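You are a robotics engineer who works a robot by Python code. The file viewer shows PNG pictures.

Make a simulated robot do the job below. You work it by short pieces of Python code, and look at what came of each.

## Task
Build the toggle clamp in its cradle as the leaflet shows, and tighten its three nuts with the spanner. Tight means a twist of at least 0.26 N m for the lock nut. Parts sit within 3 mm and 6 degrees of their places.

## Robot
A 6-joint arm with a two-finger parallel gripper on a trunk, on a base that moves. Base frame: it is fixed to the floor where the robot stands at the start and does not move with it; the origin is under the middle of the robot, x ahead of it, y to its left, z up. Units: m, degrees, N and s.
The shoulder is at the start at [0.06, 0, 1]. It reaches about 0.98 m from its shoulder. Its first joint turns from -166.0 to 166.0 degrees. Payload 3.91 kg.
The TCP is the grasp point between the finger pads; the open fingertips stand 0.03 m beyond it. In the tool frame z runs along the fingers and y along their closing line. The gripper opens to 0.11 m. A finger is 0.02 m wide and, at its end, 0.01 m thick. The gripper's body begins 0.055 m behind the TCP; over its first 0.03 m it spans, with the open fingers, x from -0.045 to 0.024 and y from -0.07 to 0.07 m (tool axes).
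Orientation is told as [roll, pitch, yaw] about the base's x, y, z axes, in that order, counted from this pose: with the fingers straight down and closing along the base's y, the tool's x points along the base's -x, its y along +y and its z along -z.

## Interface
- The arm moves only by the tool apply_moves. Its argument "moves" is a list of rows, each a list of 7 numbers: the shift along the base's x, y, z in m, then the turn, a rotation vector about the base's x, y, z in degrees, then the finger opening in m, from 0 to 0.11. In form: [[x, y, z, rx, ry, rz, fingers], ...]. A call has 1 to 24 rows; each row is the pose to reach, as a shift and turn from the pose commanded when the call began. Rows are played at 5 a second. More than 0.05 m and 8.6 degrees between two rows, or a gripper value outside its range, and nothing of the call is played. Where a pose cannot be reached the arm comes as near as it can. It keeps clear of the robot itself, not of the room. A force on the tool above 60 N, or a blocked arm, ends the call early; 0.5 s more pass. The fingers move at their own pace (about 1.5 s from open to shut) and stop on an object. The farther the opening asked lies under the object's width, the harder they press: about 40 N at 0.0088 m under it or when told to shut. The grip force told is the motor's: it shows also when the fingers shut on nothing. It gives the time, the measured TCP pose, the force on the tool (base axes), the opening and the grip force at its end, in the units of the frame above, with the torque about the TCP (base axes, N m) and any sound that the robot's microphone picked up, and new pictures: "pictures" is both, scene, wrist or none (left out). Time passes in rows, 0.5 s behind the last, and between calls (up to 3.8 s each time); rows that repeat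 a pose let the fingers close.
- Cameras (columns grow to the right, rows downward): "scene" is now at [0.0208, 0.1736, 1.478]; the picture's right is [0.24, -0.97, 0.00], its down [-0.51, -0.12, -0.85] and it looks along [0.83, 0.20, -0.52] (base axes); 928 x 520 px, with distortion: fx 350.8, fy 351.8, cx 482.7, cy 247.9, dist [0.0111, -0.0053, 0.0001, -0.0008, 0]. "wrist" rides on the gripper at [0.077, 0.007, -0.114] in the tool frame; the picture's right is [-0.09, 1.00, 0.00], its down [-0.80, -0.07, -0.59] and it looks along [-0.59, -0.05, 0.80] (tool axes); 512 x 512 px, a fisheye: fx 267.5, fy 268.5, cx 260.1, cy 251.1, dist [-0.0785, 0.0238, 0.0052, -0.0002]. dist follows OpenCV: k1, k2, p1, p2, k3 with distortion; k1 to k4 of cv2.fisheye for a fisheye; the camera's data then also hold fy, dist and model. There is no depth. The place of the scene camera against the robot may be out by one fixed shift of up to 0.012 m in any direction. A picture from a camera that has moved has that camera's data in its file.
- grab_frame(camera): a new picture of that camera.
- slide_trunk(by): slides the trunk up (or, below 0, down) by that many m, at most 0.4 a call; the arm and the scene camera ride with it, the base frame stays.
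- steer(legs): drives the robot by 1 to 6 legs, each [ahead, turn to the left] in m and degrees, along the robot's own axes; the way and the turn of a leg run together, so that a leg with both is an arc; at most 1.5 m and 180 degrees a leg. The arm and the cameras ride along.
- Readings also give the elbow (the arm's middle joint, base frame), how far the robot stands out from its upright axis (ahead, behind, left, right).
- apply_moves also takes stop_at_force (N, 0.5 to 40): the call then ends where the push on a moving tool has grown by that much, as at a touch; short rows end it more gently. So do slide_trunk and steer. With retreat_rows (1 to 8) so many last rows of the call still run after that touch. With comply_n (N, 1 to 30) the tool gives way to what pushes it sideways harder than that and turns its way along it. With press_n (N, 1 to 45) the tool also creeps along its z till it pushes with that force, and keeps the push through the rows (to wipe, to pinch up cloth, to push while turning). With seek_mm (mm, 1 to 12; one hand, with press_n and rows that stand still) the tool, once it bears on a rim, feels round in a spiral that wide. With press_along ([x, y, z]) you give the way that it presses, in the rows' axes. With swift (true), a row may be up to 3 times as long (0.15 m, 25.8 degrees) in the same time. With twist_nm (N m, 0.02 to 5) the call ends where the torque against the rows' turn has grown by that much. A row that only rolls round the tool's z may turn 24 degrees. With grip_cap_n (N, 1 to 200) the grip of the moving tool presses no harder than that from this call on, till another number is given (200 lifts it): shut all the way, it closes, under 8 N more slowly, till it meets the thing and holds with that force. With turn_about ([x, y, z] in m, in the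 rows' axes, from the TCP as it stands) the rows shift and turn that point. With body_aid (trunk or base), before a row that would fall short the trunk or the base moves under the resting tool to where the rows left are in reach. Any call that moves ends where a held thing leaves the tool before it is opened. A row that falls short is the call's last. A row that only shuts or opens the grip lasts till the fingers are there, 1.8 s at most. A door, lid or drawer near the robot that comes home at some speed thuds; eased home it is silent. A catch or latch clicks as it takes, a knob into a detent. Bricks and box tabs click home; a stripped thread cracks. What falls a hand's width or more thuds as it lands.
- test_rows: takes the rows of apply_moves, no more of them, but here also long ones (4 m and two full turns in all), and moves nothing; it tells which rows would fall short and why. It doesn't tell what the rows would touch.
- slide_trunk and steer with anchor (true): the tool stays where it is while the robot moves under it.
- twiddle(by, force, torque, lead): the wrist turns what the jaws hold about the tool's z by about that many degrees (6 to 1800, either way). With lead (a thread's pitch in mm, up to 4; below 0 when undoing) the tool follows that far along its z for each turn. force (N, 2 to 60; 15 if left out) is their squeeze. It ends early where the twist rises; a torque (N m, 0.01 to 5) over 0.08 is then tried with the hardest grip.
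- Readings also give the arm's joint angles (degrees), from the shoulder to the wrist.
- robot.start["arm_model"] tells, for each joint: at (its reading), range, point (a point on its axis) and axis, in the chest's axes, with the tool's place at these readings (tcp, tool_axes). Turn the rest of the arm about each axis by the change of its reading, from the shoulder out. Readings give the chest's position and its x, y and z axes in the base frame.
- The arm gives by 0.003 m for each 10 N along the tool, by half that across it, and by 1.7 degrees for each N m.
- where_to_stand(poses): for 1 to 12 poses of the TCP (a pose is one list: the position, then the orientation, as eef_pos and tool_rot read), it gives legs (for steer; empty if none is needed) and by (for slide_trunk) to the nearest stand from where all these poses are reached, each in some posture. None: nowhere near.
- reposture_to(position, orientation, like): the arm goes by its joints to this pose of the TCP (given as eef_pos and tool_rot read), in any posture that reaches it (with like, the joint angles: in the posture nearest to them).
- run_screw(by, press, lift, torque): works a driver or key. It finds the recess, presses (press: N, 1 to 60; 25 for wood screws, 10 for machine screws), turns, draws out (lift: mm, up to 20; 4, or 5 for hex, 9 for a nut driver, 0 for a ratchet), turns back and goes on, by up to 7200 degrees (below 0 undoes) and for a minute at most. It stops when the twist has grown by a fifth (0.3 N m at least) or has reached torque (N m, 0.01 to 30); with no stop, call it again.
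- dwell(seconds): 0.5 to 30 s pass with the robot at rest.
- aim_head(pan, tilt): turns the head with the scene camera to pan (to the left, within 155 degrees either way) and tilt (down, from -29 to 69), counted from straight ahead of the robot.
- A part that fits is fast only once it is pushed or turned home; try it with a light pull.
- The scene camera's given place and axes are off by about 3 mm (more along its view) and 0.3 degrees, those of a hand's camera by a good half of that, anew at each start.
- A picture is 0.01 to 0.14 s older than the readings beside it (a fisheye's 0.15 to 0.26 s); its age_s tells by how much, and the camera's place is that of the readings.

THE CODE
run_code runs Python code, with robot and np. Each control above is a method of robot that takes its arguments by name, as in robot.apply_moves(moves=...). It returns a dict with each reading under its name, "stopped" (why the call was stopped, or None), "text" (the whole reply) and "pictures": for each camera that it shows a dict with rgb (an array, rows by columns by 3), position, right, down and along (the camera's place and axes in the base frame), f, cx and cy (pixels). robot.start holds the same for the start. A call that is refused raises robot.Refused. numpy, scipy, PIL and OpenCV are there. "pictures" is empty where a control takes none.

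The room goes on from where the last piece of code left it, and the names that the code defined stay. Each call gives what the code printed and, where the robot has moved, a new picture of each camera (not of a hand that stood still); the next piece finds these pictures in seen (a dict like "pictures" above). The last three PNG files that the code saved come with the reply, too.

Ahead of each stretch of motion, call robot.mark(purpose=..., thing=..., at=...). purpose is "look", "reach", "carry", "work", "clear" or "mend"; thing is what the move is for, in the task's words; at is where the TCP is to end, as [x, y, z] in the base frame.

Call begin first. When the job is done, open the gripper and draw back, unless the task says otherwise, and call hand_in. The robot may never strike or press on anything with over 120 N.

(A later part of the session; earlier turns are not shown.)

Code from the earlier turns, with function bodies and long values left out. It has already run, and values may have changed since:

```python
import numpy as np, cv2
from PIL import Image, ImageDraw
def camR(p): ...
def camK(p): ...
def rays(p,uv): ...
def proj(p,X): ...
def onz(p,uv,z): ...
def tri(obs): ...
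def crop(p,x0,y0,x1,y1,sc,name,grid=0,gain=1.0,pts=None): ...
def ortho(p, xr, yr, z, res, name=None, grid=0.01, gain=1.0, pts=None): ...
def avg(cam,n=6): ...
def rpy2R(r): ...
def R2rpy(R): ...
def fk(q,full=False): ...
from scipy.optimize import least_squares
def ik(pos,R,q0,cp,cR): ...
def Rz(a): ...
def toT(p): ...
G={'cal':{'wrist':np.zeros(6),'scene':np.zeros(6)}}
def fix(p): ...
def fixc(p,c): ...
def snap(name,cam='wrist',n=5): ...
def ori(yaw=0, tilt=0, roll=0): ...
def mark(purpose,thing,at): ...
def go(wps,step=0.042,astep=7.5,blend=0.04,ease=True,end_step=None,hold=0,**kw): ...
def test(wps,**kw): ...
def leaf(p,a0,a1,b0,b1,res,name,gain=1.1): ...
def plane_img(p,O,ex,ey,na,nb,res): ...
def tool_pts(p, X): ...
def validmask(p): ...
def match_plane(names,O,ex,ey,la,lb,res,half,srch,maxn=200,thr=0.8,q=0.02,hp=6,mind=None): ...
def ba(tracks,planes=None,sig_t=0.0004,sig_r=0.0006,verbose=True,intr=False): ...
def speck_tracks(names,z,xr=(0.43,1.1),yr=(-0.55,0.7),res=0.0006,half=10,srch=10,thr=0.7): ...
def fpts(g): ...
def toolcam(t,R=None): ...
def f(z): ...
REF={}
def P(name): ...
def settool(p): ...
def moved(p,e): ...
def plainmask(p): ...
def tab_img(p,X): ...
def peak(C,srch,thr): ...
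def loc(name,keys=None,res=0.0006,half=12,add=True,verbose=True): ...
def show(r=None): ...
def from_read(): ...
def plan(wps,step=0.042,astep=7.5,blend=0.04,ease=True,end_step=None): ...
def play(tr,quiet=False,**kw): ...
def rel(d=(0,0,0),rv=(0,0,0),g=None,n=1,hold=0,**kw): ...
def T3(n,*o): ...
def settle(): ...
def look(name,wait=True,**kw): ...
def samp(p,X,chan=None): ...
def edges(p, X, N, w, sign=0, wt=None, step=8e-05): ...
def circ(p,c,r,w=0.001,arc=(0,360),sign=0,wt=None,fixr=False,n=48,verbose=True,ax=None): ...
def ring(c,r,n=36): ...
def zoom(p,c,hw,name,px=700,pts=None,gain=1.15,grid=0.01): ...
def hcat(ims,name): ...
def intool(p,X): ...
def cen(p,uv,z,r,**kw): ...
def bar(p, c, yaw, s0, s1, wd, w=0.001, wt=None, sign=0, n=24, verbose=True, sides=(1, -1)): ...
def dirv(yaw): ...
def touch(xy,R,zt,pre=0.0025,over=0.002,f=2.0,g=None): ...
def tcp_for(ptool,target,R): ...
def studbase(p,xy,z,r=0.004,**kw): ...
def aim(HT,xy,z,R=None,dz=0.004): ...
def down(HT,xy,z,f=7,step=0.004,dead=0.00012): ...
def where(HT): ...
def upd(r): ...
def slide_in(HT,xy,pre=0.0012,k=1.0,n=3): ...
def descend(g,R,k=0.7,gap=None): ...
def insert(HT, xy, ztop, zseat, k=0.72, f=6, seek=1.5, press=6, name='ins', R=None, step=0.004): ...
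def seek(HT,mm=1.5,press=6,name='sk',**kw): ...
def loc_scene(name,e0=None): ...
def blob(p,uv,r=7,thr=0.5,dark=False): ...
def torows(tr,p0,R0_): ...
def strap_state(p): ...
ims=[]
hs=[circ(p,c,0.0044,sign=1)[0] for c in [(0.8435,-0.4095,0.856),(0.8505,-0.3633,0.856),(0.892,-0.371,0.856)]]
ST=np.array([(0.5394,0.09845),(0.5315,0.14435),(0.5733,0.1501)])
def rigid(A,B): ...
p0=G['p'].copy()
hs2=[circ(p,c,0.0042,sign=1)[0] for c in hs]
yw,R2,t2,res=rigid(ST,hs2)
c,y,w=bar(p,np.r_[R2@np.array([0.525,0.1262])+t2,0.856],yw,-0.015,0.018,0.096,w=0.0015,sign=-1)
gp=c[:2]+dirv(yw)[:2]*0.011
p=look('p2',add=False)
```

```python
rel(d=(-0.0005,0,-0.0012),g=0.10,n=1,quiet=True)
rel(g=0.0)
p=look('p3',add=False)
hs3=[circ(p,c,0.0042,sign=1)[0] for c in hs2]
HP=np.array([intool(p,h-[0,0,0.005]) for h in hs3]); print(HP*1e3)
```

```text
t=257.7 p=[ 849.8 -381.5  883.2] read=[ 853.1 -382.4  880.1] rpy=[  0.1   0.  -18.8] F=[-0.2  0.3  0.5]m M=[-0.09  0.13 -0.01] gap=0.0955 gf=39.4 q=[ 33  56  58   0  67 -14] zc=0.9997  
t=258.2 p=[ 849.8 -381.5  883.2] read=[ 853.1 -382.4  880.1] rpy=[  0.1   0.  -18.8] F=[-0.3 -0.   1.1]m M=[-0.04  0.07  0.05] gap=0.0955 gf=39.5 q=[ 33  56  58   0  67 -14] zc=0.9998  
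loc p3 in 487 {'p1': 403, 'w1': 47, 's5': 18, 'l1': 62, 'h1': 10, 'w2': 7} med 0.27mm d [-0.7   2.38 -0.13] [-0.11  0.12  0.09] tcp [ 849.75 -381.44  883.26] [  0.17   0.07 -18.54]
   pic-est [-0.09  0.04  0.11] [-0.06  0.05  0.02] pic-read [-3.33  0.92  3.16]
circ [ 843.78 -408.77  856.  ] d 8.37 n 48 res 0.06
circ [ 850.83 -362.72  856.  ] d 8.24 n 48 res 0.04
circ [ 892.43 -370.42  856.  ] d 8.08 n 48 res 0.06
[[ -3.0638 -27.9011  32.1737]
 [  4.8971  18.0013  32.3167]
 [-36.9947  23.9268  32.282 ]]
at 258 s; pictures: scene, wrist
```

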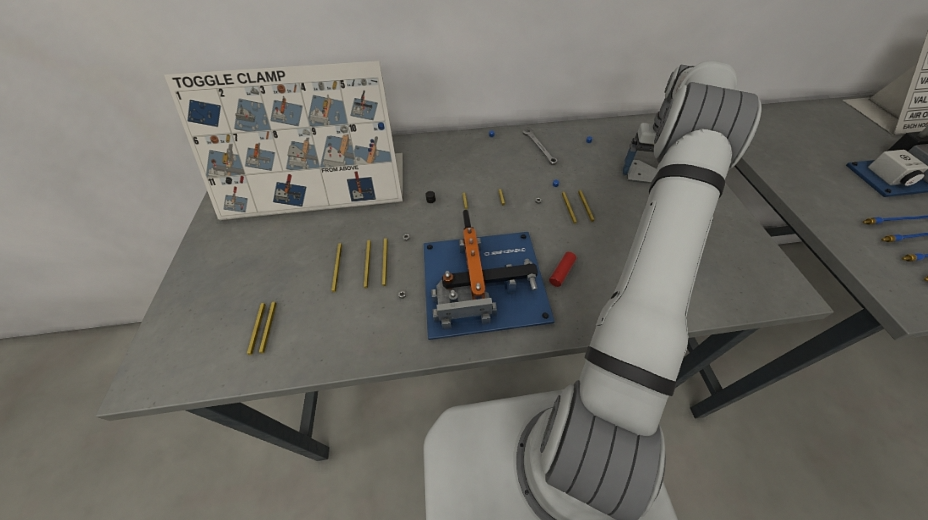

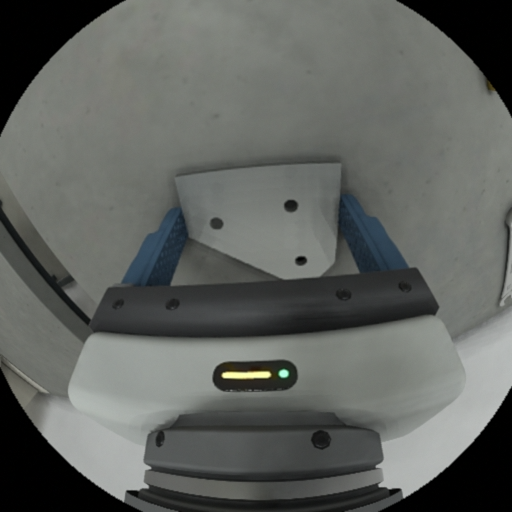

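```python
HT=HP.mean(0); SC=ST.mean(0)
def pose_for_plate():
    R=ori(0)
    for i in range(2):
        y,_,_,res=rigid((HP@R.T),ST); R=Rz(y)@R
    return R,res
Rp,res=pose_for_plate(); print(R2rpy(Rp),res*1e3)
tg=tcp_for(HT,np.r_[SC,0.9345],Rp); print(tg)
mark('carry','cover plate',tcp_for(HT,np.r_[SC,0.912],Rp))
p0=G['p'].copy()
go([(p0+[0,0,0.05],None),((0.72,-0.18,1.005),ori(-10)),(tg+[0,0,0.04],Rp),(tg,None)],blend=0.035,end_step=0.006)
p=look('p4',add=False)
print(tool_pts(p,HP)*1e3)
X=tool_pts(p,HP+[0,0,-0.005]); hs4=[circ(p,c,0.0042,verbose=True)[0] for c in X]
crop(p,130,100,390,300,4,'a.png',gain=1.15,pts=proj(p,np.vstack([ring(c,0.0042,12) for c in X])))
```

```text
[ 0.      0.     -0.1032] [[-0.0487 -0.0444]
 [-0.0269 -0.0278]
 [ 0.0756  0.0722]]
[0.5363 0.1263 0.9668]
t=263.0 p=[536.3 126.3 966.8] read=[537.4 125.  963.2] rpy=[ 0.2  0.2 -0.6] F=[ 0.1 -0.  -3.4] M=[-0.01  0.03  0.  ] gap=0.0955 gf=39.8 q=[-24  -3 138   0  45  25] zc=0.9997  
t=263.5 p=[536.3 126.3 966.8] read=[537.6 125.  963.2] rpy=[ 0.2  0.2 -0.6] F=[-0.  -0.1 -2.3]m M=[-0.01  0.03 -0.01] gap=0.0955 gf=39.6 q=[-24  -3 138   0  45  25] zc=0.9997  
loc p4 in 767 {'w3': 400, 't3': 407, 's5': 12, 'h3': 14, 'b4': 5, 'cr1': 17} med 0.34mm d [-0.27 -1.27  0.99] [ 0.06  0.07 -0.21] tcp [537.08 123.71 965.47] [ 0.26  0.07 -0.56]
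   pic-est [ 0.74 -2.61 -1.28] [ 0.26  0.07 -0.46] pic-read [-0.53 -1.31  2.27]
[[539.8336  95.9213 933.1698]
 [532.3231 141.8998 933.244 ]
 [574.2711 147.414  933.2535]]
circ [539.87  95.89 938.17] d 8.28 n 48 res 0.07
circ [532.34 141.89 938.24] d 8.38 n 48 res 0.06
circ [574.18 147.38 938.25] d 8.18 n 48 res 0.07
at 264 s; pictures: scene, wrist, a.png
```

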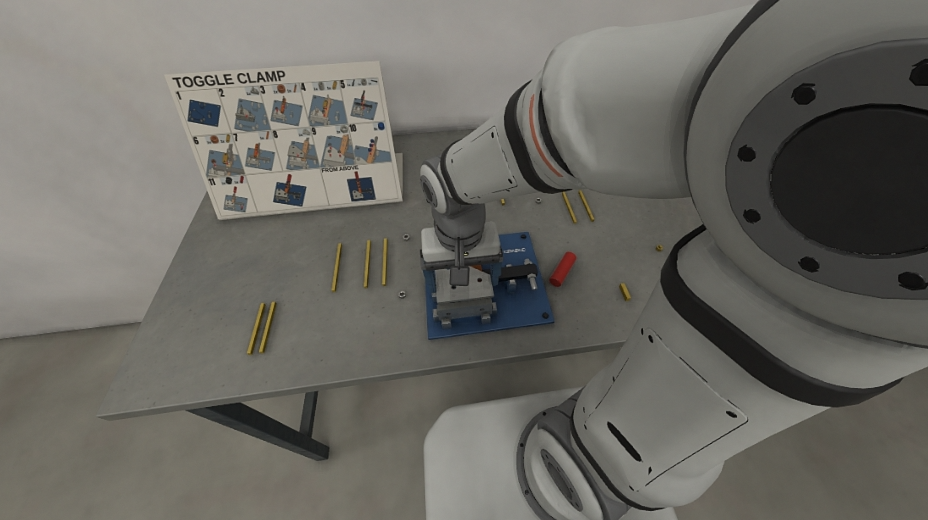

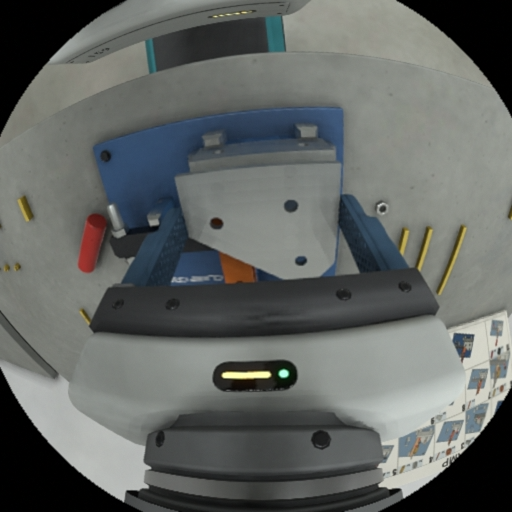

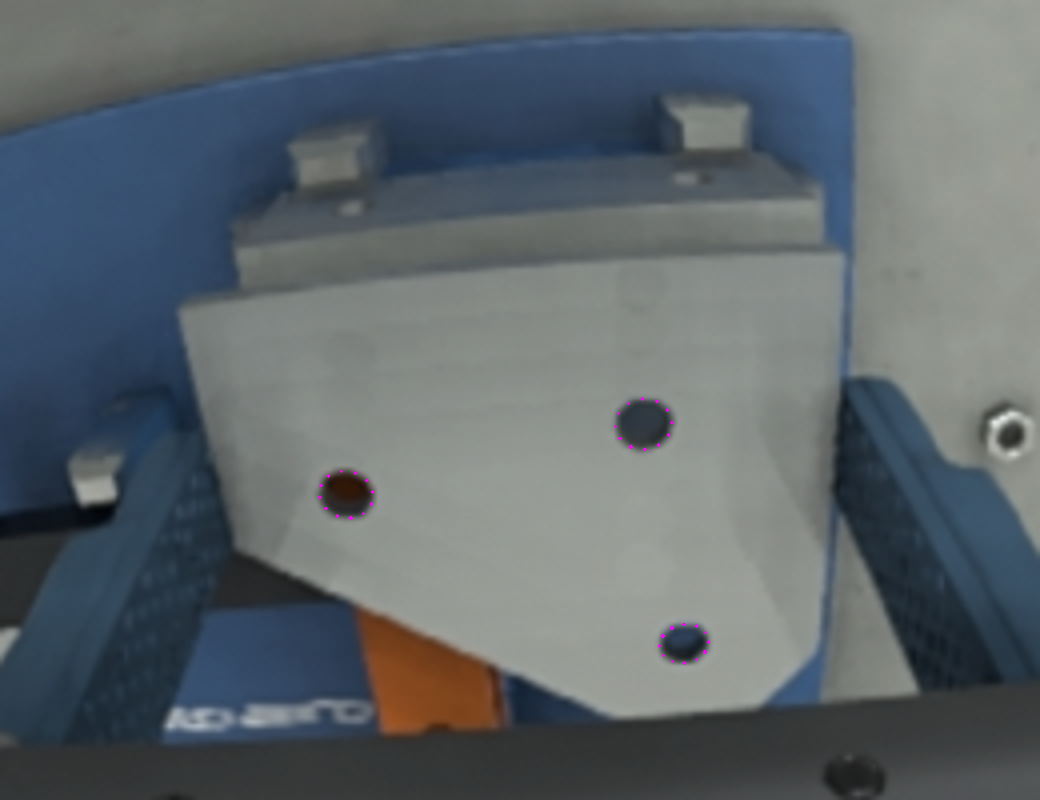

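```python
h=insert(HT,SC,0.9256,0.912,k=0.8,f=5,name='p5',R=Rp)
p=P('p5'); print(h, tool_pts(p,HP)*1e3)
X=tool_pts(p,HP+[0,0,-0.005])
crop(p,130,100,390,300,4,'a.png',gain=1.15)
```

```text
corr [-0.6   2.09]
t=265.5 p=[538.1 126.4 949.8] read=[538.7 127.7 947.5] rpy=[0.1 0.1 0. ] F=[ 0.1 -0.8 -2.4] M=[0.   0.   0.01] gap=0.0955 gf=40.0 q=[-25  -1 139   0  42  24] zc=0.9997 STOP:stopped in row 7: the force on the tool changed by as much as was asked; the commanded pose now lies on the row's line, as far along as the tool got ["stopped in row 7: the force on the tool changed by as much as was asked; the commanded pose now lies on the row's line, as far along as the tool got"]
t=266.0 p=[538.1 126.4 949.8] read=[538.7 127.7 947.5] rpy=[0.1 0.1 0. ] F=[ 0.1  0.1 -2.3]m M=[-0.01 -0.01  0.01] gap=0.0955 gf=40.1 q=[-25  -1 139   0  42  24] zc=0.9997  
loc p5 in 773 {'w3': 385, 't3': 427, 's5': 9, 'b4': 4, 'cr1': 27, 'h3': 10} med 0.36mm d [-0.18 -2.12 -0.67] [ 0.05  0.03 -0.11] tcp [536.9  125.83 949.8 ] [ 0.22  0.09 -0.07]
   pic-est [-1.23 -0.59  0.03] [ 0.06  0.12 -0.11] pic-read [-1.76 -1.9   2.3 ]
at [548.58 130.61 917.54]
0.005543996492262893 [[539.8827  98.0439 917.5166]
 [531.979  143.9563 917.5605]
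 [573.8783 149.8295 917.5549]]
at 266 s; pictures: scene, wrist, a.png
```

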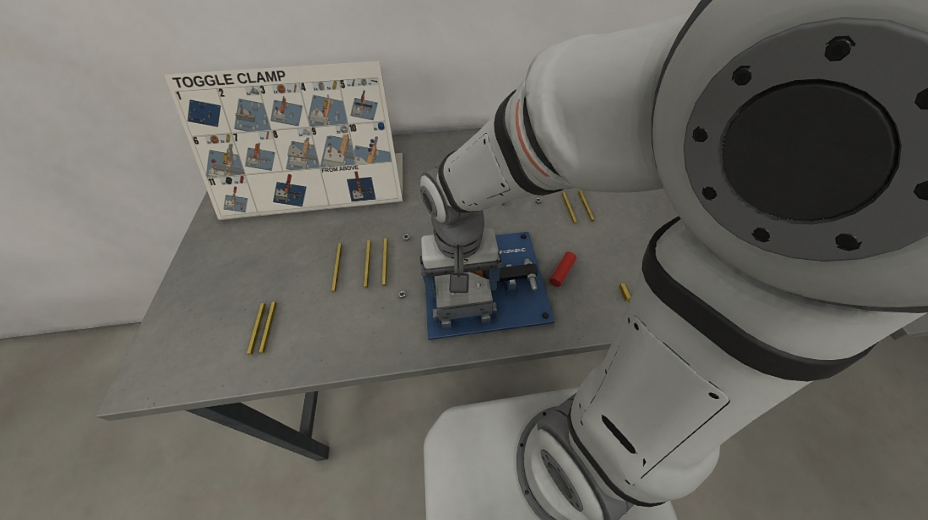

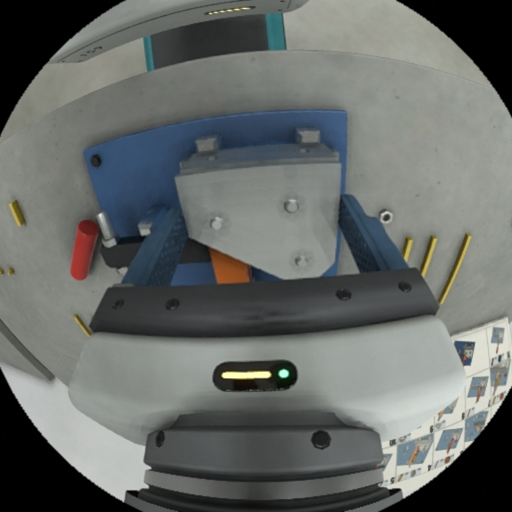

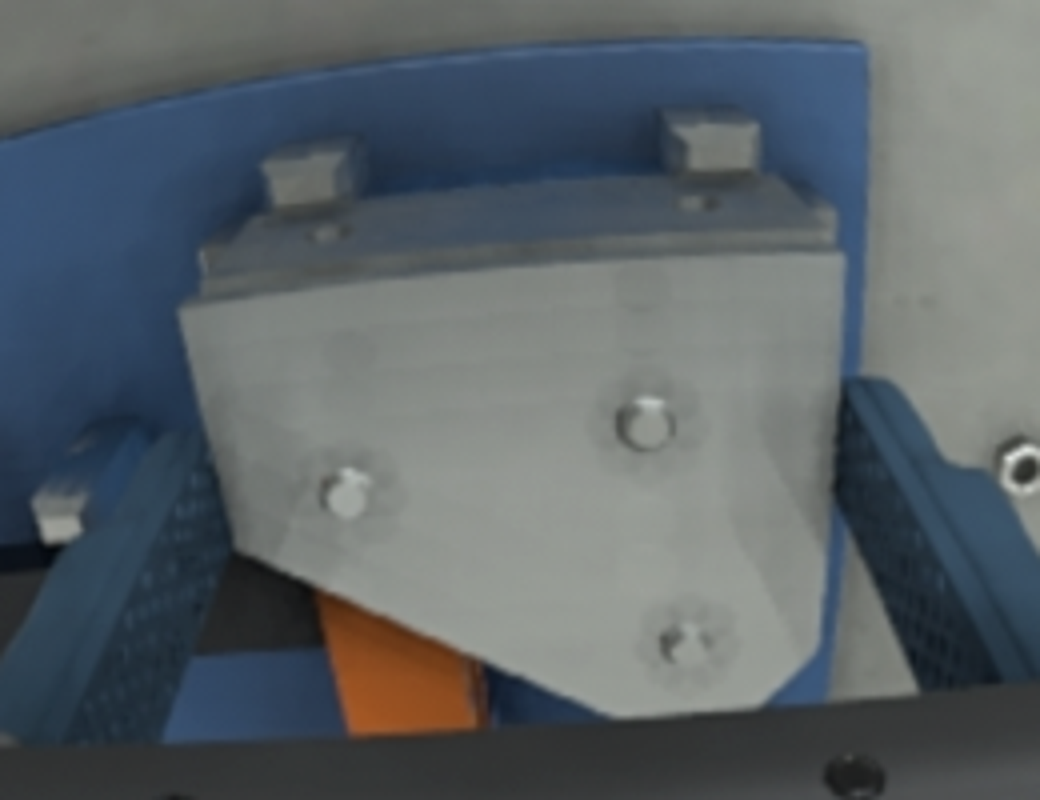

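```python
p=P('p5')
tops=[circ(p,np.r_[s,0.9256],0.0029,w=0.0008)[0] for s in ST]
print((tool_pts(p,HP)-np.array(tops))[:,:2]*1e3)
seek(HT,mm=1.2,press=6,name='p6')
p=P('p6'); print(tool_pts(p,HP)*1e3)
crop(p,130,100,390,300,4,'a.png',gain=1.15)
```

```text
circ [539.1   98.67 925.6 ] d 5.82 n 44 res 0.06
circ [531.3  144.39 925.6 ] d 5.77 n 41 res 0.06
circ [573.39 150.31 925.6 ] d 5.96 n 45 res 0.14
[[ 0.7825 -0.6288]
 [ 0.6743 -0.4315]
 [ 0.4835 -0.4811]]
t=283.5 p=[535.8 126.6 944.2] read=[537.5 128.5 941.9] rpy=[ 0.3  0.  -0.3] F=[-0.2  0.5  3.2]m M=[ 0.06  0.01 -0.03] gap=0.0955 gf=39.1 q=[-25   0 139   0  41  25] zc=0.9998  ['the tool went since the first touch: [-0.0001, 0.0, 0.0]']
t=284.1 p=[535.8 126.6 944.2] read=[537.4 128.5 941.9] rpy=[ 0.4 -0.1 -0.3] F=[ 0.2 -0.1  3.6]m M=[ 0.1  -0.01 -0.02] gap=0.0955 gf=39.6 q=[-25  -1 139   0  41  25] zc=0.9998  
loc p6 in 770 {'w3': 400, 't3': 424, 's5': 9, 'h3': 19, 'cr1': 18, 'b4': 6} med 0.37mm d [-0.69 -1.47 -0.87] [ 0.01  0.06 -0.1 ] tcp [536.27 125.93 944.56] [ 0.38 -0.12 -0.28]
   pic-est [ 0.49 -0.66  0.35] [-0.04 -0.11  0.09] pic-read [-1.17 -2.59  2.66]
at [548.08 130.76 912.35]
[[539.2632  98.2263 912.2034]
 [531.5262 144.167  912.3488]
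 [573.4462 149.8874 912.5112]]
at 284 s; pictures: scene, wrist, a.png
```

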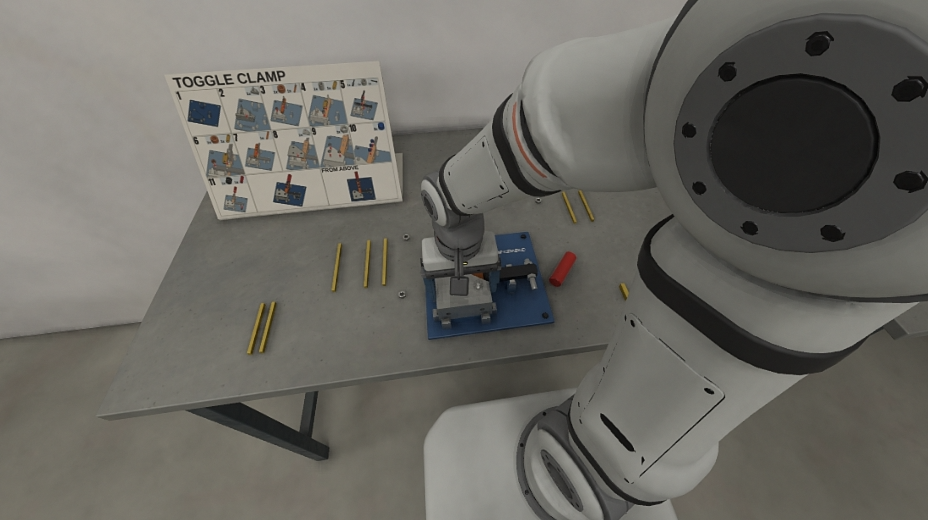

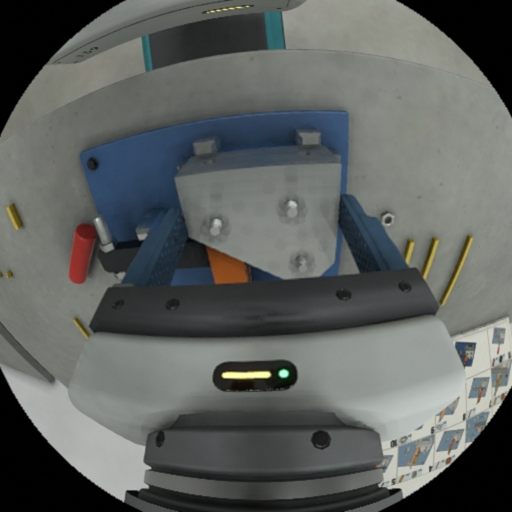

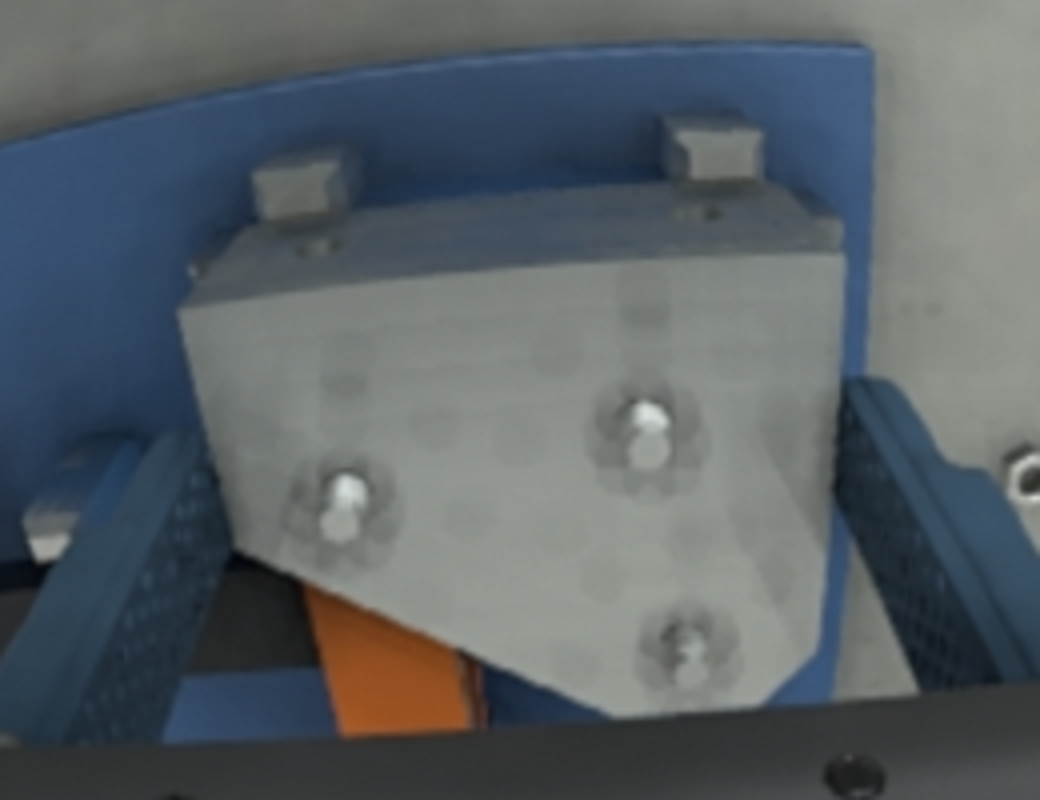

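```python
def views(X,maxd=0.4):
    o=[]
    for n in REF:
        p=P(n)
        if p['model']!='fisheye': continue
        uv=proj(p,np.array(X)); d=np.linalg.norm(p['position']-X)
        if 3<uv[0]<509 and 3<uv[1]<509 and validmask(p)[int(uv[1]),int(uv[0])] and d<maxd: o.append((round(d,3),n,round(float(np.degrees(np.arccos((p['position'][2]-X[2])/d))))))
    return sorted(o)
rows=[]
for X in [(0.581,0.243,0.857),(0.7282,0.234,0.857),(0.793,-0.083,0.857)]:
    v=views(np.array(X)); print(v[:14])
    ims=[zoom(P(n),X,0.015,None,px=300,grid=0.005) for _,n,_ in v[:6]]; hcat(ims,'a.png'); rows.append(Image.open('a.png').copy())
o=Image.new('RGB',(1800,900))
for i,r in enumerate(rows): o.paste(r,(0,300*i))
o.save('a.png')
```

```text
[(np.float64(0.192), 'b5', 24), (np.float64(0.206), 'b4', 22), (np.float64(0.208), 'w8', 36), (np.float64(0.218), 'm4', 49), (np.float64(0.222), 'h5', 41), (np.float64(0.227), 'v6', 33), (np.float64(0.231), 'l4', 41), (np.float64(0.238), 'k5', 46), (np.float64(0.239), 'w5', 30), (np.float64(0.239), 'w6', 30), (np.float64(0.239), 'w7', 30), (np.float64(0.24), 'v5', 30), (np.float64(0.244), 'u9', 37), (np.float64(0.245), 'm3', 42)]
[(np.float64(0.232), 'c5', 39), (np.float64(0.264), 'c4', 34), (np.float64(0.268), 'c3', 33), (np.float64(0.277), 'c0', 35), (np.float64(0.304), 'm4', 62), (np.float64(0.306), 'm2', 70), (np.float64(0.315), 'm1', 65), (np.float64(0.323), 'm3', 56), (np.float64(0.324), 'k5', 59), (np.float64(0.335), 'k3', 55), (np.float64(0.336), 'k4', 56)]
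[(np.float64(0.228), 'h2', 52), (np.float64(0.246), 'h1', 47), (np.float64(0.282), 'c4', 39), (np.float64(0.285), 'c3', 38), (np.float64(0.322), 'c0', 45), (np.float64(0.328), 'l1', 61), (np.float64(0.359), 'a4', 60), (np.float64(0.359), 'a5', 60), (np.float64(0.396), 'm3', 63)]
at 284 s; pictures: a.png
```

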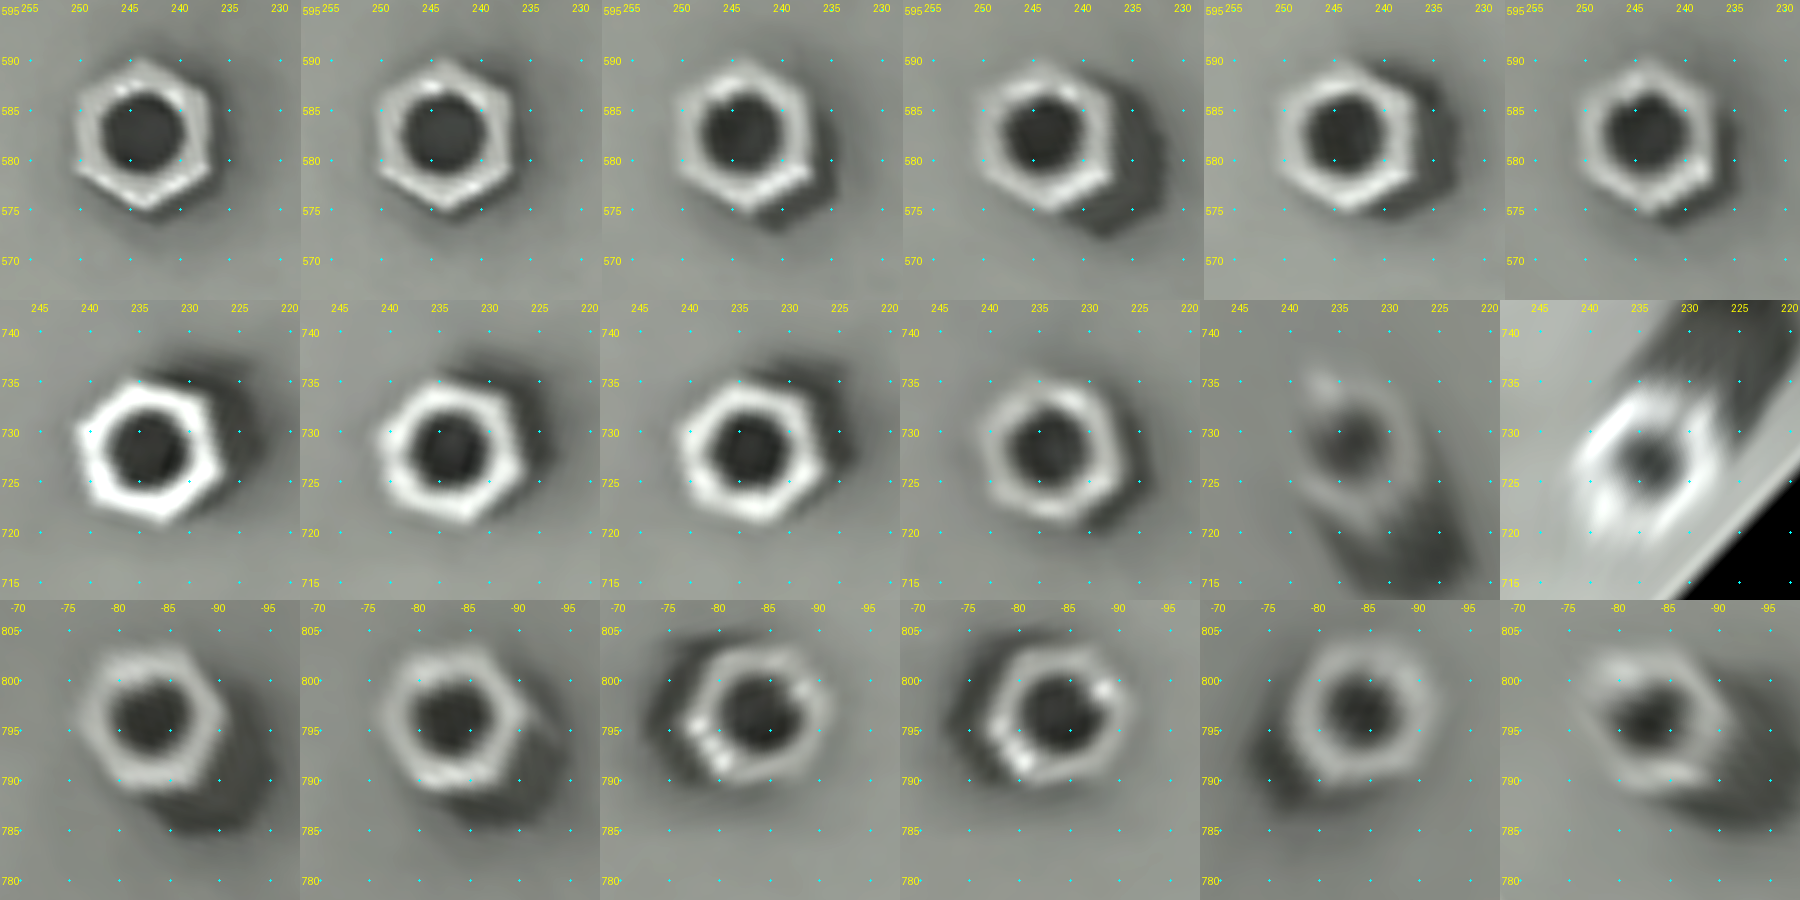

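```python
def hexfit(p,c,yaw,af=0.013,w=0.001,sign=-1,verbose=True,faces=range(6),fixaf=False):
    # yaw: direction of a corner (flats are parallel to it)
    c=np.array(c,float)
    for it in range(4):
        A=[];B=[]; s=np.linspace(-0.0024,0.0024,9)
        for k in faces:
            n=dirv(yaw+30+60*k); t=np.array([-n[1],n[0],0])
            o,g=edges(p,c+n*af/2+s[:,None]*t,np.tile(n,(len(s),1)),w if it<2 else 0.0007,sign); ok=g>0
            A.append(np.c_[np.tile(n[:2],(len(s),1)),-s*1e3,np.full(len(s),0. if fixaf else 0.5)][ok]); B.append(o[ok]*1e3)
        A=np.vstack(A);B=np.concatenate(B)
        z=least_squares(lambda z:A@z-B,np.zeros(4),loss='cauchy',f_scale=0.12); c[:2]+=z.x[:2]*1e-3; yaw+=np.degrees(z.x[2]); af+=z.x[3]*1e-3
    if verbose: print('hex',np.round(c*1e3,2),'yaw %.1f af %.2f n %d res %.2f'%(yaw,af*1e3,len(B),np.median(np.abs(z.fun))))
    return c,yaw,af
def hexpts(c,yaw,af=0.013): return np.array([np.array(c)+dirv(yaw+60*k)*af/np.sqrt(3) for k in range(6)])
o=[]
for n in ['b5','b4','w8','m4','h5','v6']:
    c,y,af=hexfit(P(n),(0.5827,0.2438,0.8575),0); o.append((P(n),proj(P(n),c)))
N1=T3('n1',*o)
o=[]
for n in ['c5','c4','c3','c0','m4']:
    c,y,af=hexfit(P(n),(0.7282,0.234,0.8575),14); o.append((P(n),proj(P(n),c)))
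N2=T3('n2',*o)
o=[]
for n in ['h2','h1','c4','c3']:
    c,y,af=hexfit(P(n),(0.7965,-0.0838,0.8578),-27); o.append((P(n),proj(P(n),c)))
N3=T3('n3',*o)
mark('clear','cover plate',G['p']+[0,0,0.03])
rel(g=0.108,hold=1,quiet=True)
mark('reach','nut',(N1[0],N1[1],0.8835))
p0=G['p'].copy()
go([(p0+[0,0,0.035],None,0.108),((0.565,0.20,0.99),ori(1),0.03),((N1[0],N1[1],0.965),None),((N1[0],N1[1],0.903),None)],blend=0.025,step=0.03)
p=look('n1')
c,y,af=hexfit(p,N1,1)
zoom(p,N1,0.02,'a.png',pts=hexpts(c,y),grid=0.005)
```

```text
hex [582.39 243.56 857.5 ] yaw -1.0 af 13.09 n 53 res 0.06
hex [582.36 243.57 857.5 ] yaw -0.6 af 13.08 n 52 res 0.05
hex [582.2  243.53 857.5 ] yaw -0.8 af 13.15 n 53 res 0.09
hex [581.89 243.41 857.5 ] yaw 0.6 af 13.29 n 49 res 0.10
hex [582.17 243.39 857.5 ] yaw -1.0 af 13.06 n 51 res 0.07
hex [582.09 243.51 857.5 ] yaw -0.5 af 13.21 n 54 res 0.12
n1 [582.3 243.7 857.2] [[-0.3, -0.1], [-0.2, -0.1], [-0.0, -0.0], [-0.1, 0.2], [0.0, 0.1], [0.0, 0.1]]
hex [728.2  233.71 857.5 ] yaw 13.9 af 12.75 n 54 res 0.08
hex [728.15 233.61 857.5 ] yaw 15.1 af 12.80 n 54 res 0.07
hex [728.08 233.68 857.5 ] yaw 15.0 af 12.81 n 54 res 0.06
hex [728.04 233.77 857.5 ] yaw 13.6 af 13.17 n 53 res 0.08
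hex [727.95 233.77 857.5 ] yaw 25.2 af 13.42 n 33 res 0.09
n2 [728.1 233.8 857.4] [[0.0, 0.1], [-0.1, 0.0], [-0.0, -0.0], [-0.0, 0.0], [-0.1, -0.0]]
hex [795.31 -83.94 857.8 ] yaw -24.1 af 13.16 n 53 res 0.07
hex [795.48 -83.76 857.8 ] yaw -22.6 af 13.29 n 54 res 0.07
hex [796.35 -83.17 857.8 ] yaw -26.5 af 13.28 n 52 res 0.09
hex [796.27 -83.19 857.8 ] yaw -26.0 af 13.15 n 53 res 0.10
n3 [796.2 -83.4 857.3] [[-0.0, 0.4], [-0.1, 0.3], [-0.1, 0.2], [-0.1, 0.1]]
t=287.6 p=[582.3 243.7 903. ] read=[582.8 244.8 898.3] rpy=[-0.6 -0.1  1.2] F=[-0.3 -0.2 -0.3] M=[ 0.03  0.02 -0.03] gap=0.0305 gf=0.0 q=[-38  17 126  -1  38  37] zc=0.9998  
t=288.1 p=[582.3 243.7 903. ] read=[584.5 245.4 898.8] rpy=[-0.6 -0.1  1.2] F=[-0.1  0.2 -0.1]m M=[ 0.02 -0.02  0.01] gap=0.0305 gf=0.2 q=[-38  17 126  -1  38  37] zc=0.9997  
loc n1 in 724 {'w3': 377, 'cr1': 98, 'b4': 56, 'v3': 206, 'h3': 31, 's5': 26} med 0.32mm d [ 0.34 -1.99 -0.87] [ 0.12 -0.01 -0.11] tcp [581.46 243.05 901.14] [-0.57 -0.09  1.18]
   pic-est [-0.86 -0.61 -1.86] [-0.57 -0.1   0.18] pic-read [-3.06 -2.38  2.34]
hex [582.5  243.81 857.2 ] yaw -1.4 af 13.22 n 52 res 0.03
at 288 s; pictures: scene, wrist, a.png
```

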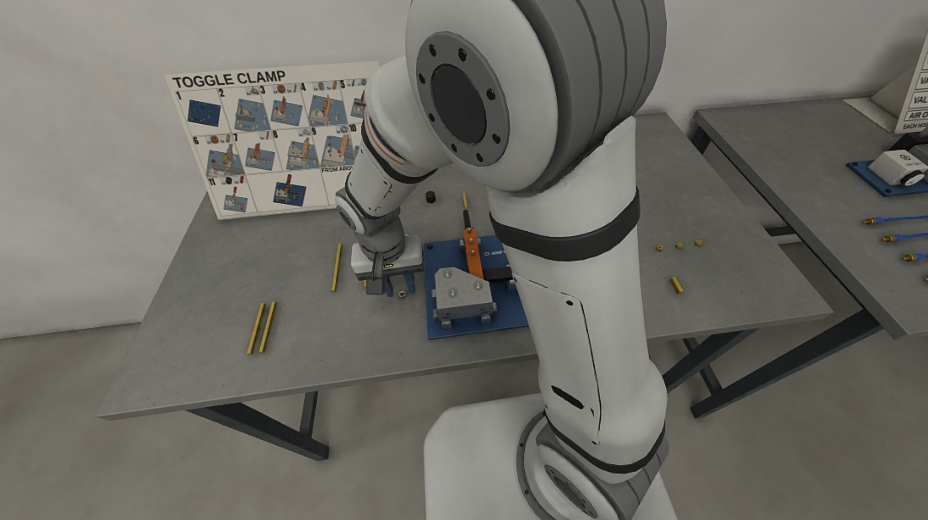

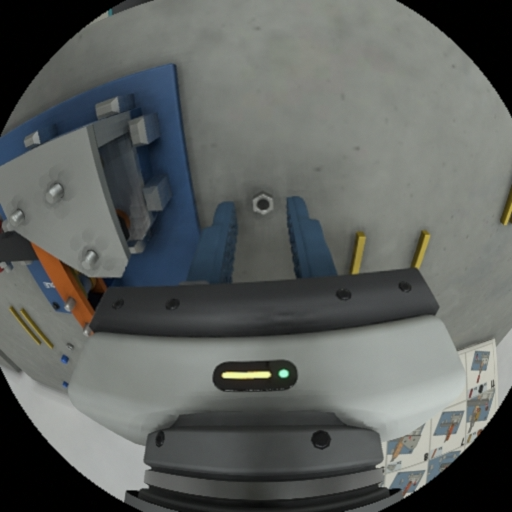

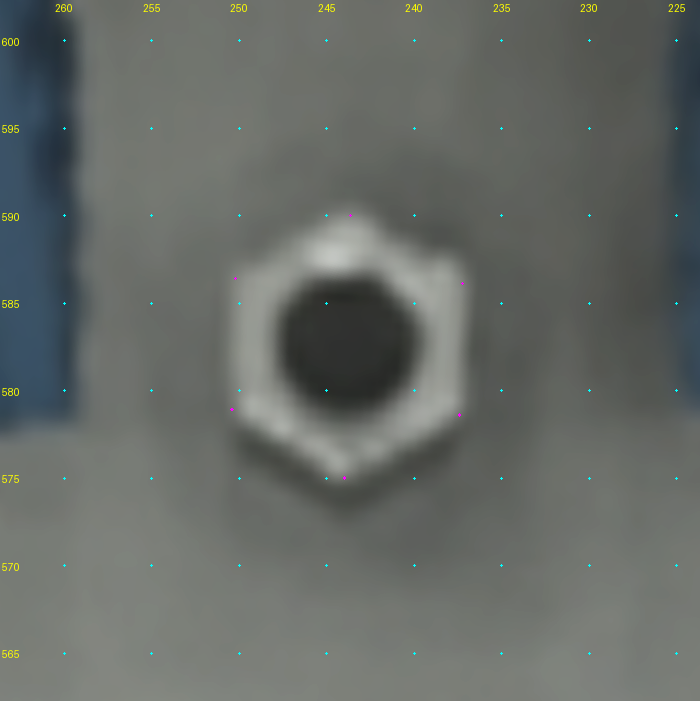

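```python
N1=c.copy(); N1[2]=0.8574
descend((N1[0],N1[1],0.8838),ori(-1),k=0.8,gap=0.022)
p=look('n2',add=False)
c,y,af=hexfit(p,N1,-1); print(intool(p,c)*1e3)
```

```text
t=289.2 p=[582.3 243.7 883.8] read=[586.6 246.4 881.2] rpy=[ 0.1 -0.1 -0.6] F=[ 0.7  0.4 -0.4] M=[ 0.01  0.02 -0.01] gap=0.0223 gf=0.1 q=[-37  19 126   0  35  38] zc=0.9997  
t=289.7 p=[582.3 243.7 883.8] read=[586.5 246.3 881.3] rpy=[ 0.1 -0.1 -0.6] F=[0.1 0.1 0.1]m M=[0.03 0.02 0.  ] gap=0.0223 gf=0.0 q=[-37  19 126   0  35  38] zc=0.9997  
loc n2 in 607 {'n1': 321, 'w3': 281, 'b4': 42, 'cr1': 8, 's5': 8, 'h3': 7} med 0.24mm d [ 0.7  -1.73 -1.01] [-0.04  0.04 -0.1 ] tcp [583.53 243.99 883.93] [ 0.18 -0.2  -0.56]
   pic-est [1.23 0.33 0.13] [ 0.17 -0.2   0.44] pic-read [-2.93 -2.31  2.63]
hex [582.52 243.83 857.4 ] yaw 0.8 af 13.33 n 50 res 0.06
[ 1.0997 -0.2524 26.5289]
at 290 s; pictures: scene, wrist
```

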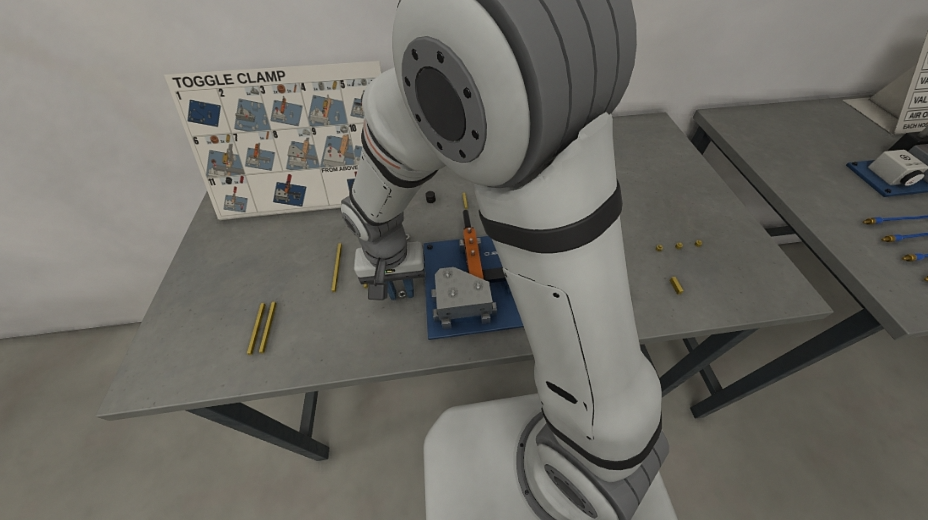

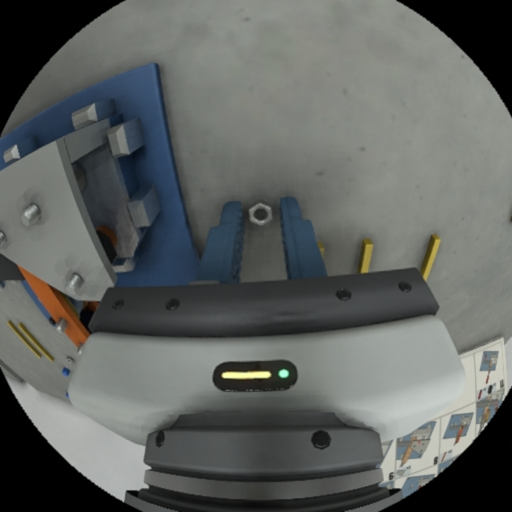

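```python
rel(d=(-0.0011,-0.0001,0),g=0.018,quiet=True)
rel(g=0.0)
p=look('n3',add=False)
c,y,af=hexfit(p,N1,-1,faces=(0,2,3,5),fixaf=True); c2,r=circ(p,N1,0.004,sign=1); print(intool(p,c)*1e3,intool(p,c2)*1e3)
zoom(p,N1,0.02,'a.png',pts=hexpts(c,y),grid=0.005)
```

```text
t=291.1 p=[582.4 243.9 883.9] read=[583.2 246.4 881.4] rpy=[ 0.1 -0.1 -0.6] F=[ 0.3 -0.1  0.2]m M=[ 0.02 -0.02  0.01] gap=0.0120 gf=40.3 q=[-37  18 126   0  35  38] zc=0.9998  
t=291.6 p=[582.4 243.9 883.9] read=[583.3 246.3 881.4] rpy=[ 0.1 -0.1 -0.6] F=[-0.1  0.1  0. ]m M=[0.02 0.02 0.01] gap=0.0119 gf=40.2 q=[-37  18 126   0  35  38] zc=0.9997  
loc n3 in 626 {'n1': 339, 'w3': 289, 'b4': 49, 'cr1': 9, 'h3': 5, 's5': 3} med 0.25mm d [-0.26 -2.27 -0.29] [ 0.   -0.02 -0.09] tcp [582.13 243.2  884.62] [ 0.15 -0.16 -0.57]
   pic-est [-0.29 -0.69  0.69] [-0.03  0.03 -0.  ] pic-read [-1.19 -3.12  3.22]
hex [582.42 243.47 857.4 ] yaw -1.2 af 13.00 n 34 res 0.10
circ [582.6  243.38 857.4 ] d 8.30 n 42 res 0.08
[-0.2082  0.2046 27.2245] [-0.3841  0.1151 27.2247]
at 292 s; pictures: scene, wrist, a.png
```

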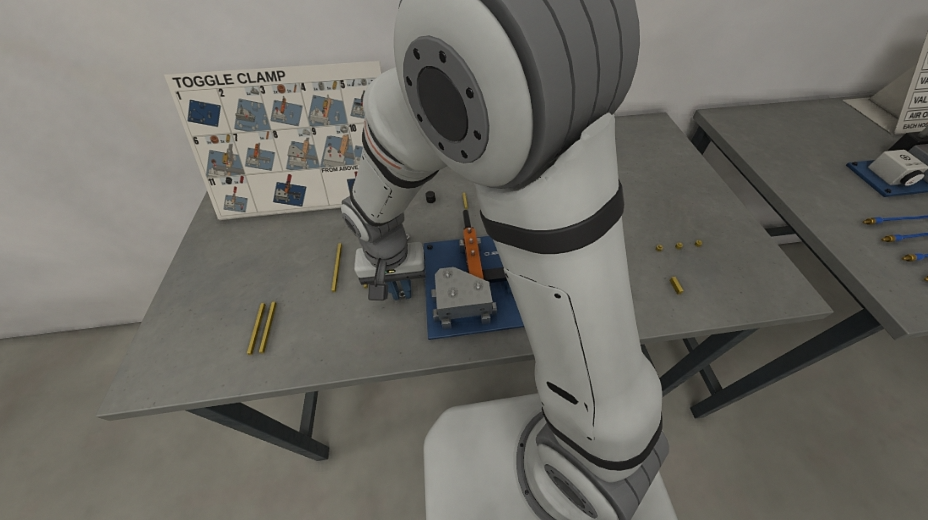

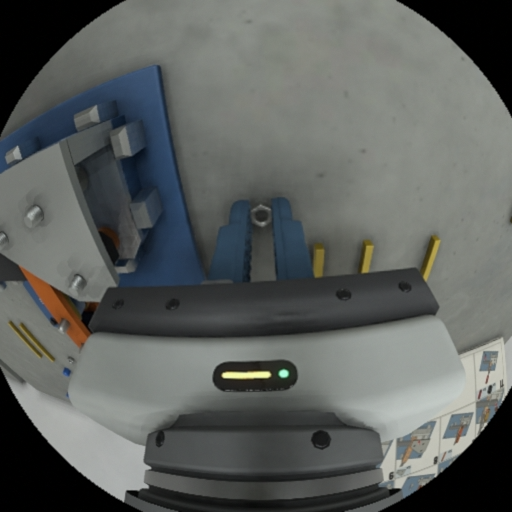

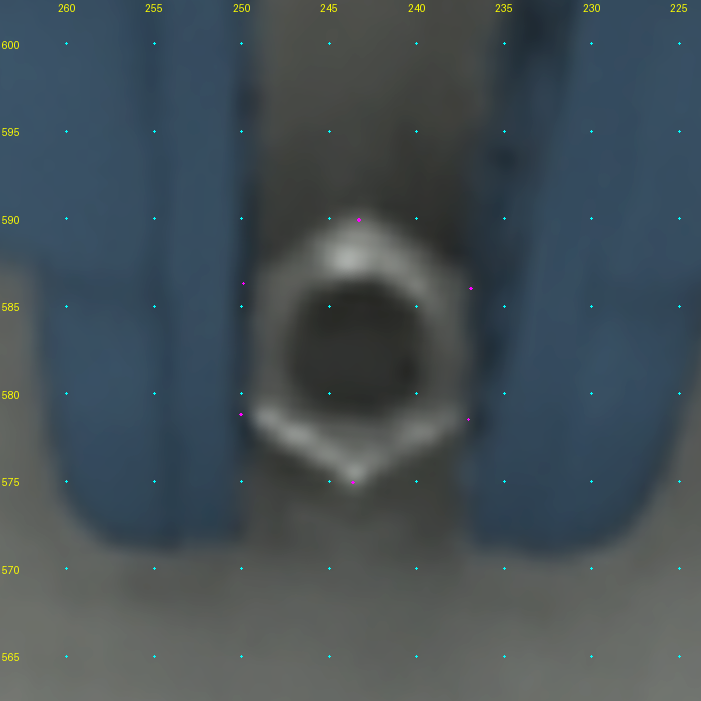

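```python
HT=np.array([-0.00025,0.00015,0.0336])
ST=np.array([(0.5393,0.0985),(0.5314,0.14435),(0.5733,0.1502)])
S=ST[2]; Rn=ori(60)
tg=tcp_for(HT,np.r_[S,0.933],Rn)
mark('carry','nut',tcp_for(HT,np.r_[S,0.924],Rn))
p0=G['p'].copy()
go([((p0[0],p0[1],0.965),ori(20)),((0.578,0.2,0.995),ori(42)),(tg+[0,0,0.018],Rn),(tg,None)],blend=0.025,step=0.035,end_step=0.005)
p=look('n4')
print(where(HT)*1e3)
for s in ST[:2]: circ(p,np.r_[s,0.9256],0.0029,w=0.0008)
c2,r=circ(p,where(HT-[0,0,0.0064]),0.004,sign=1); print(intool(p,c2)*1e3)
crop(p,130,100,390,300,4,'a.png',gain=1.15,pts=proj(p,np.vstack([ring(np.r_[s,0.9256],0.0029,12) for s in ST])))
```

```text
t=294.7 p=[573.3 149.9 966.6] read=[576.2 151.7 963.4] rpy=[-0.   0.2 59.5] F=[0.5 0.3 0.6] M=[-0.02 -0.   -0.01] gap=0.0119 gf=39.8 q=[-26   3 131   0  46 -33] zc=0.9998  
t=295.2 p=[573.3 149.9 966.6] read=[576.1 151.5 963.2] rpy=[-0.   0.2 59.5] F=[-0.1  0.2  0. ]m M=[0.   0.01 0.  ] gap=0.0119 gf=40.0 q=[-26   3 131   0  46 -33] zc=0.9997  
loc n4 in 421 {'l3': 57, 'w3': 84, 'h3': 73, 'cr1': 49, 's5': 151, 't3': 51} med 0.45mm d [-2.38 -1.51 -0.38] [-0.03  0.06 -0.12] tcp [573.76 149.64 966.23] [ 0.13  0.14 59.46]
   pic-est [ 0.45 -0.27 -0.37] [-0.06  0.18 -0.54] pic-read [-2.31 -1.89  3.03]
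[573.6494 149.8976 932.6324]
circ [539.47  98.12 925.6 ] d 5.75 n 48 res 0.05
circ [531.64 143.92 925.6 ] d 5.63 n 48 res 0.06
circ [574.1  150.19 939.03] d 7.72 n 22 res 0.06
[-0.7149 -0.0716 27.1983]
at 295 s; pictures: scene, wrist, a.png
```

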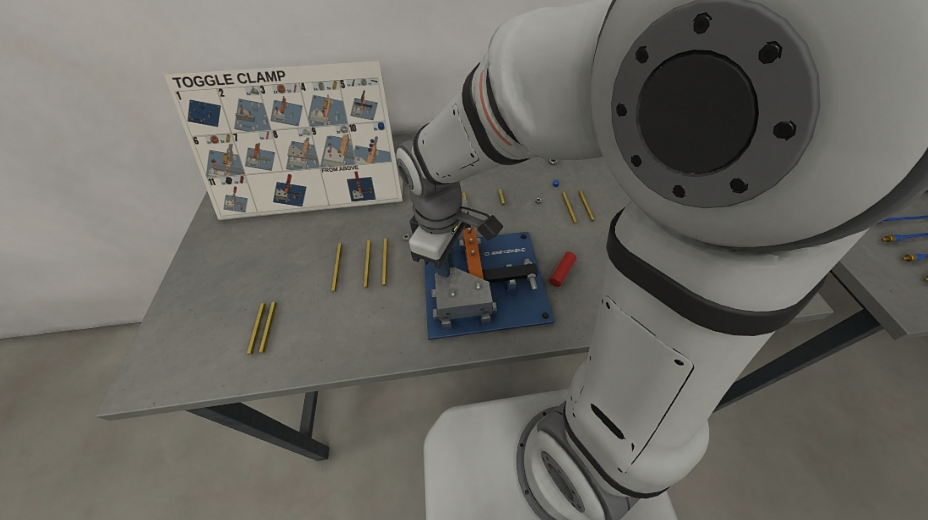

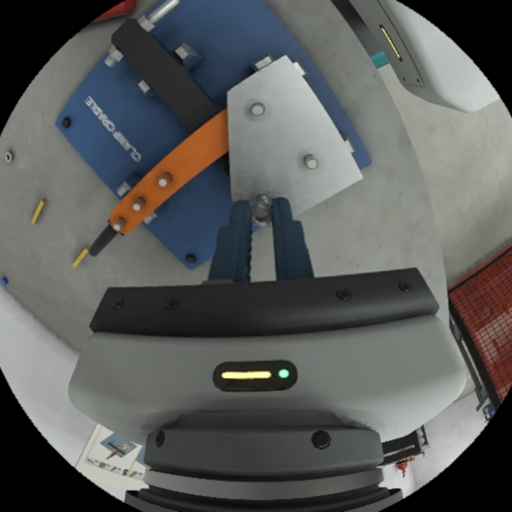

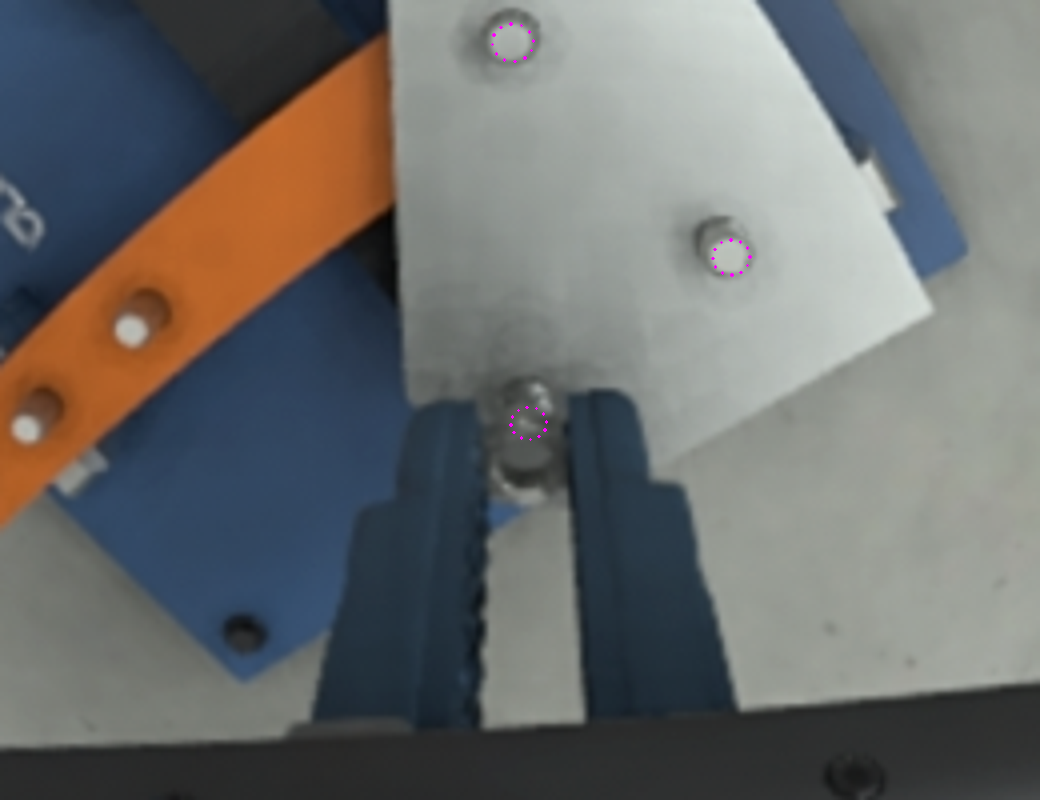

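```python
r=rel(d=(0,0,-0.014),n=7,stop_at_force=3)
p=look('n5',add=False); print(where(HT)*1e3)
crop(p,180,140,340,270,6,'a.png',gain=1.3)
```

```text
t=296.9 p=[573.5 150.6 958.3] read=[575.9 152.5 955.3] rpy=[-0.   0.2 59.5] F=[-0.3 -0.1  0.4] M=[0.02 0.02 0.02] gap=0.0119 gf=39.9 q=[-26   4 132   0  45 -33] zc=0.9997 STOP:stopped in row 6: the force on the tool changed by as much as was asked; the commanded pose now lies on the row's line, as far along as the tool got ["stopped in row 6: the force on the tool changed by as much as was asked; the commanded pose now lies on the row's line, as far along as the tool got"]
t=297.4 p=[573.5 150.6 958.3] read=[575.9 152.5 955.3] rpy=[-0.   0.2 59.5] F=[-0.3  0.2 -0.3]m M=[-0.02  0.02  0.03] gap=0.0119 gf=40.1 q=[-26   4 132   0  45 -33] zc=0.9997  
loc n5 in 388 {'l3': 52, 'w3': 81, 'h3': 68, 's5': 136, 'cr1': 50, 't3': 50} med 0.46mm d [-2.41 -1.22 -0.81] [ 0.06 -0.01 -0.11] tcp [573.93 149.93 957.85] [ 0.1   0.1  59.45]
   pic-est [ 0.38 -0.71 -0.48] [ 0.02 -0.05 -0.01] pic-read [-1.93 -2.6   2.55]
[573.8491 150.2011 924.2524]
at 297 s; pictures: scene, wrist, a.png
```

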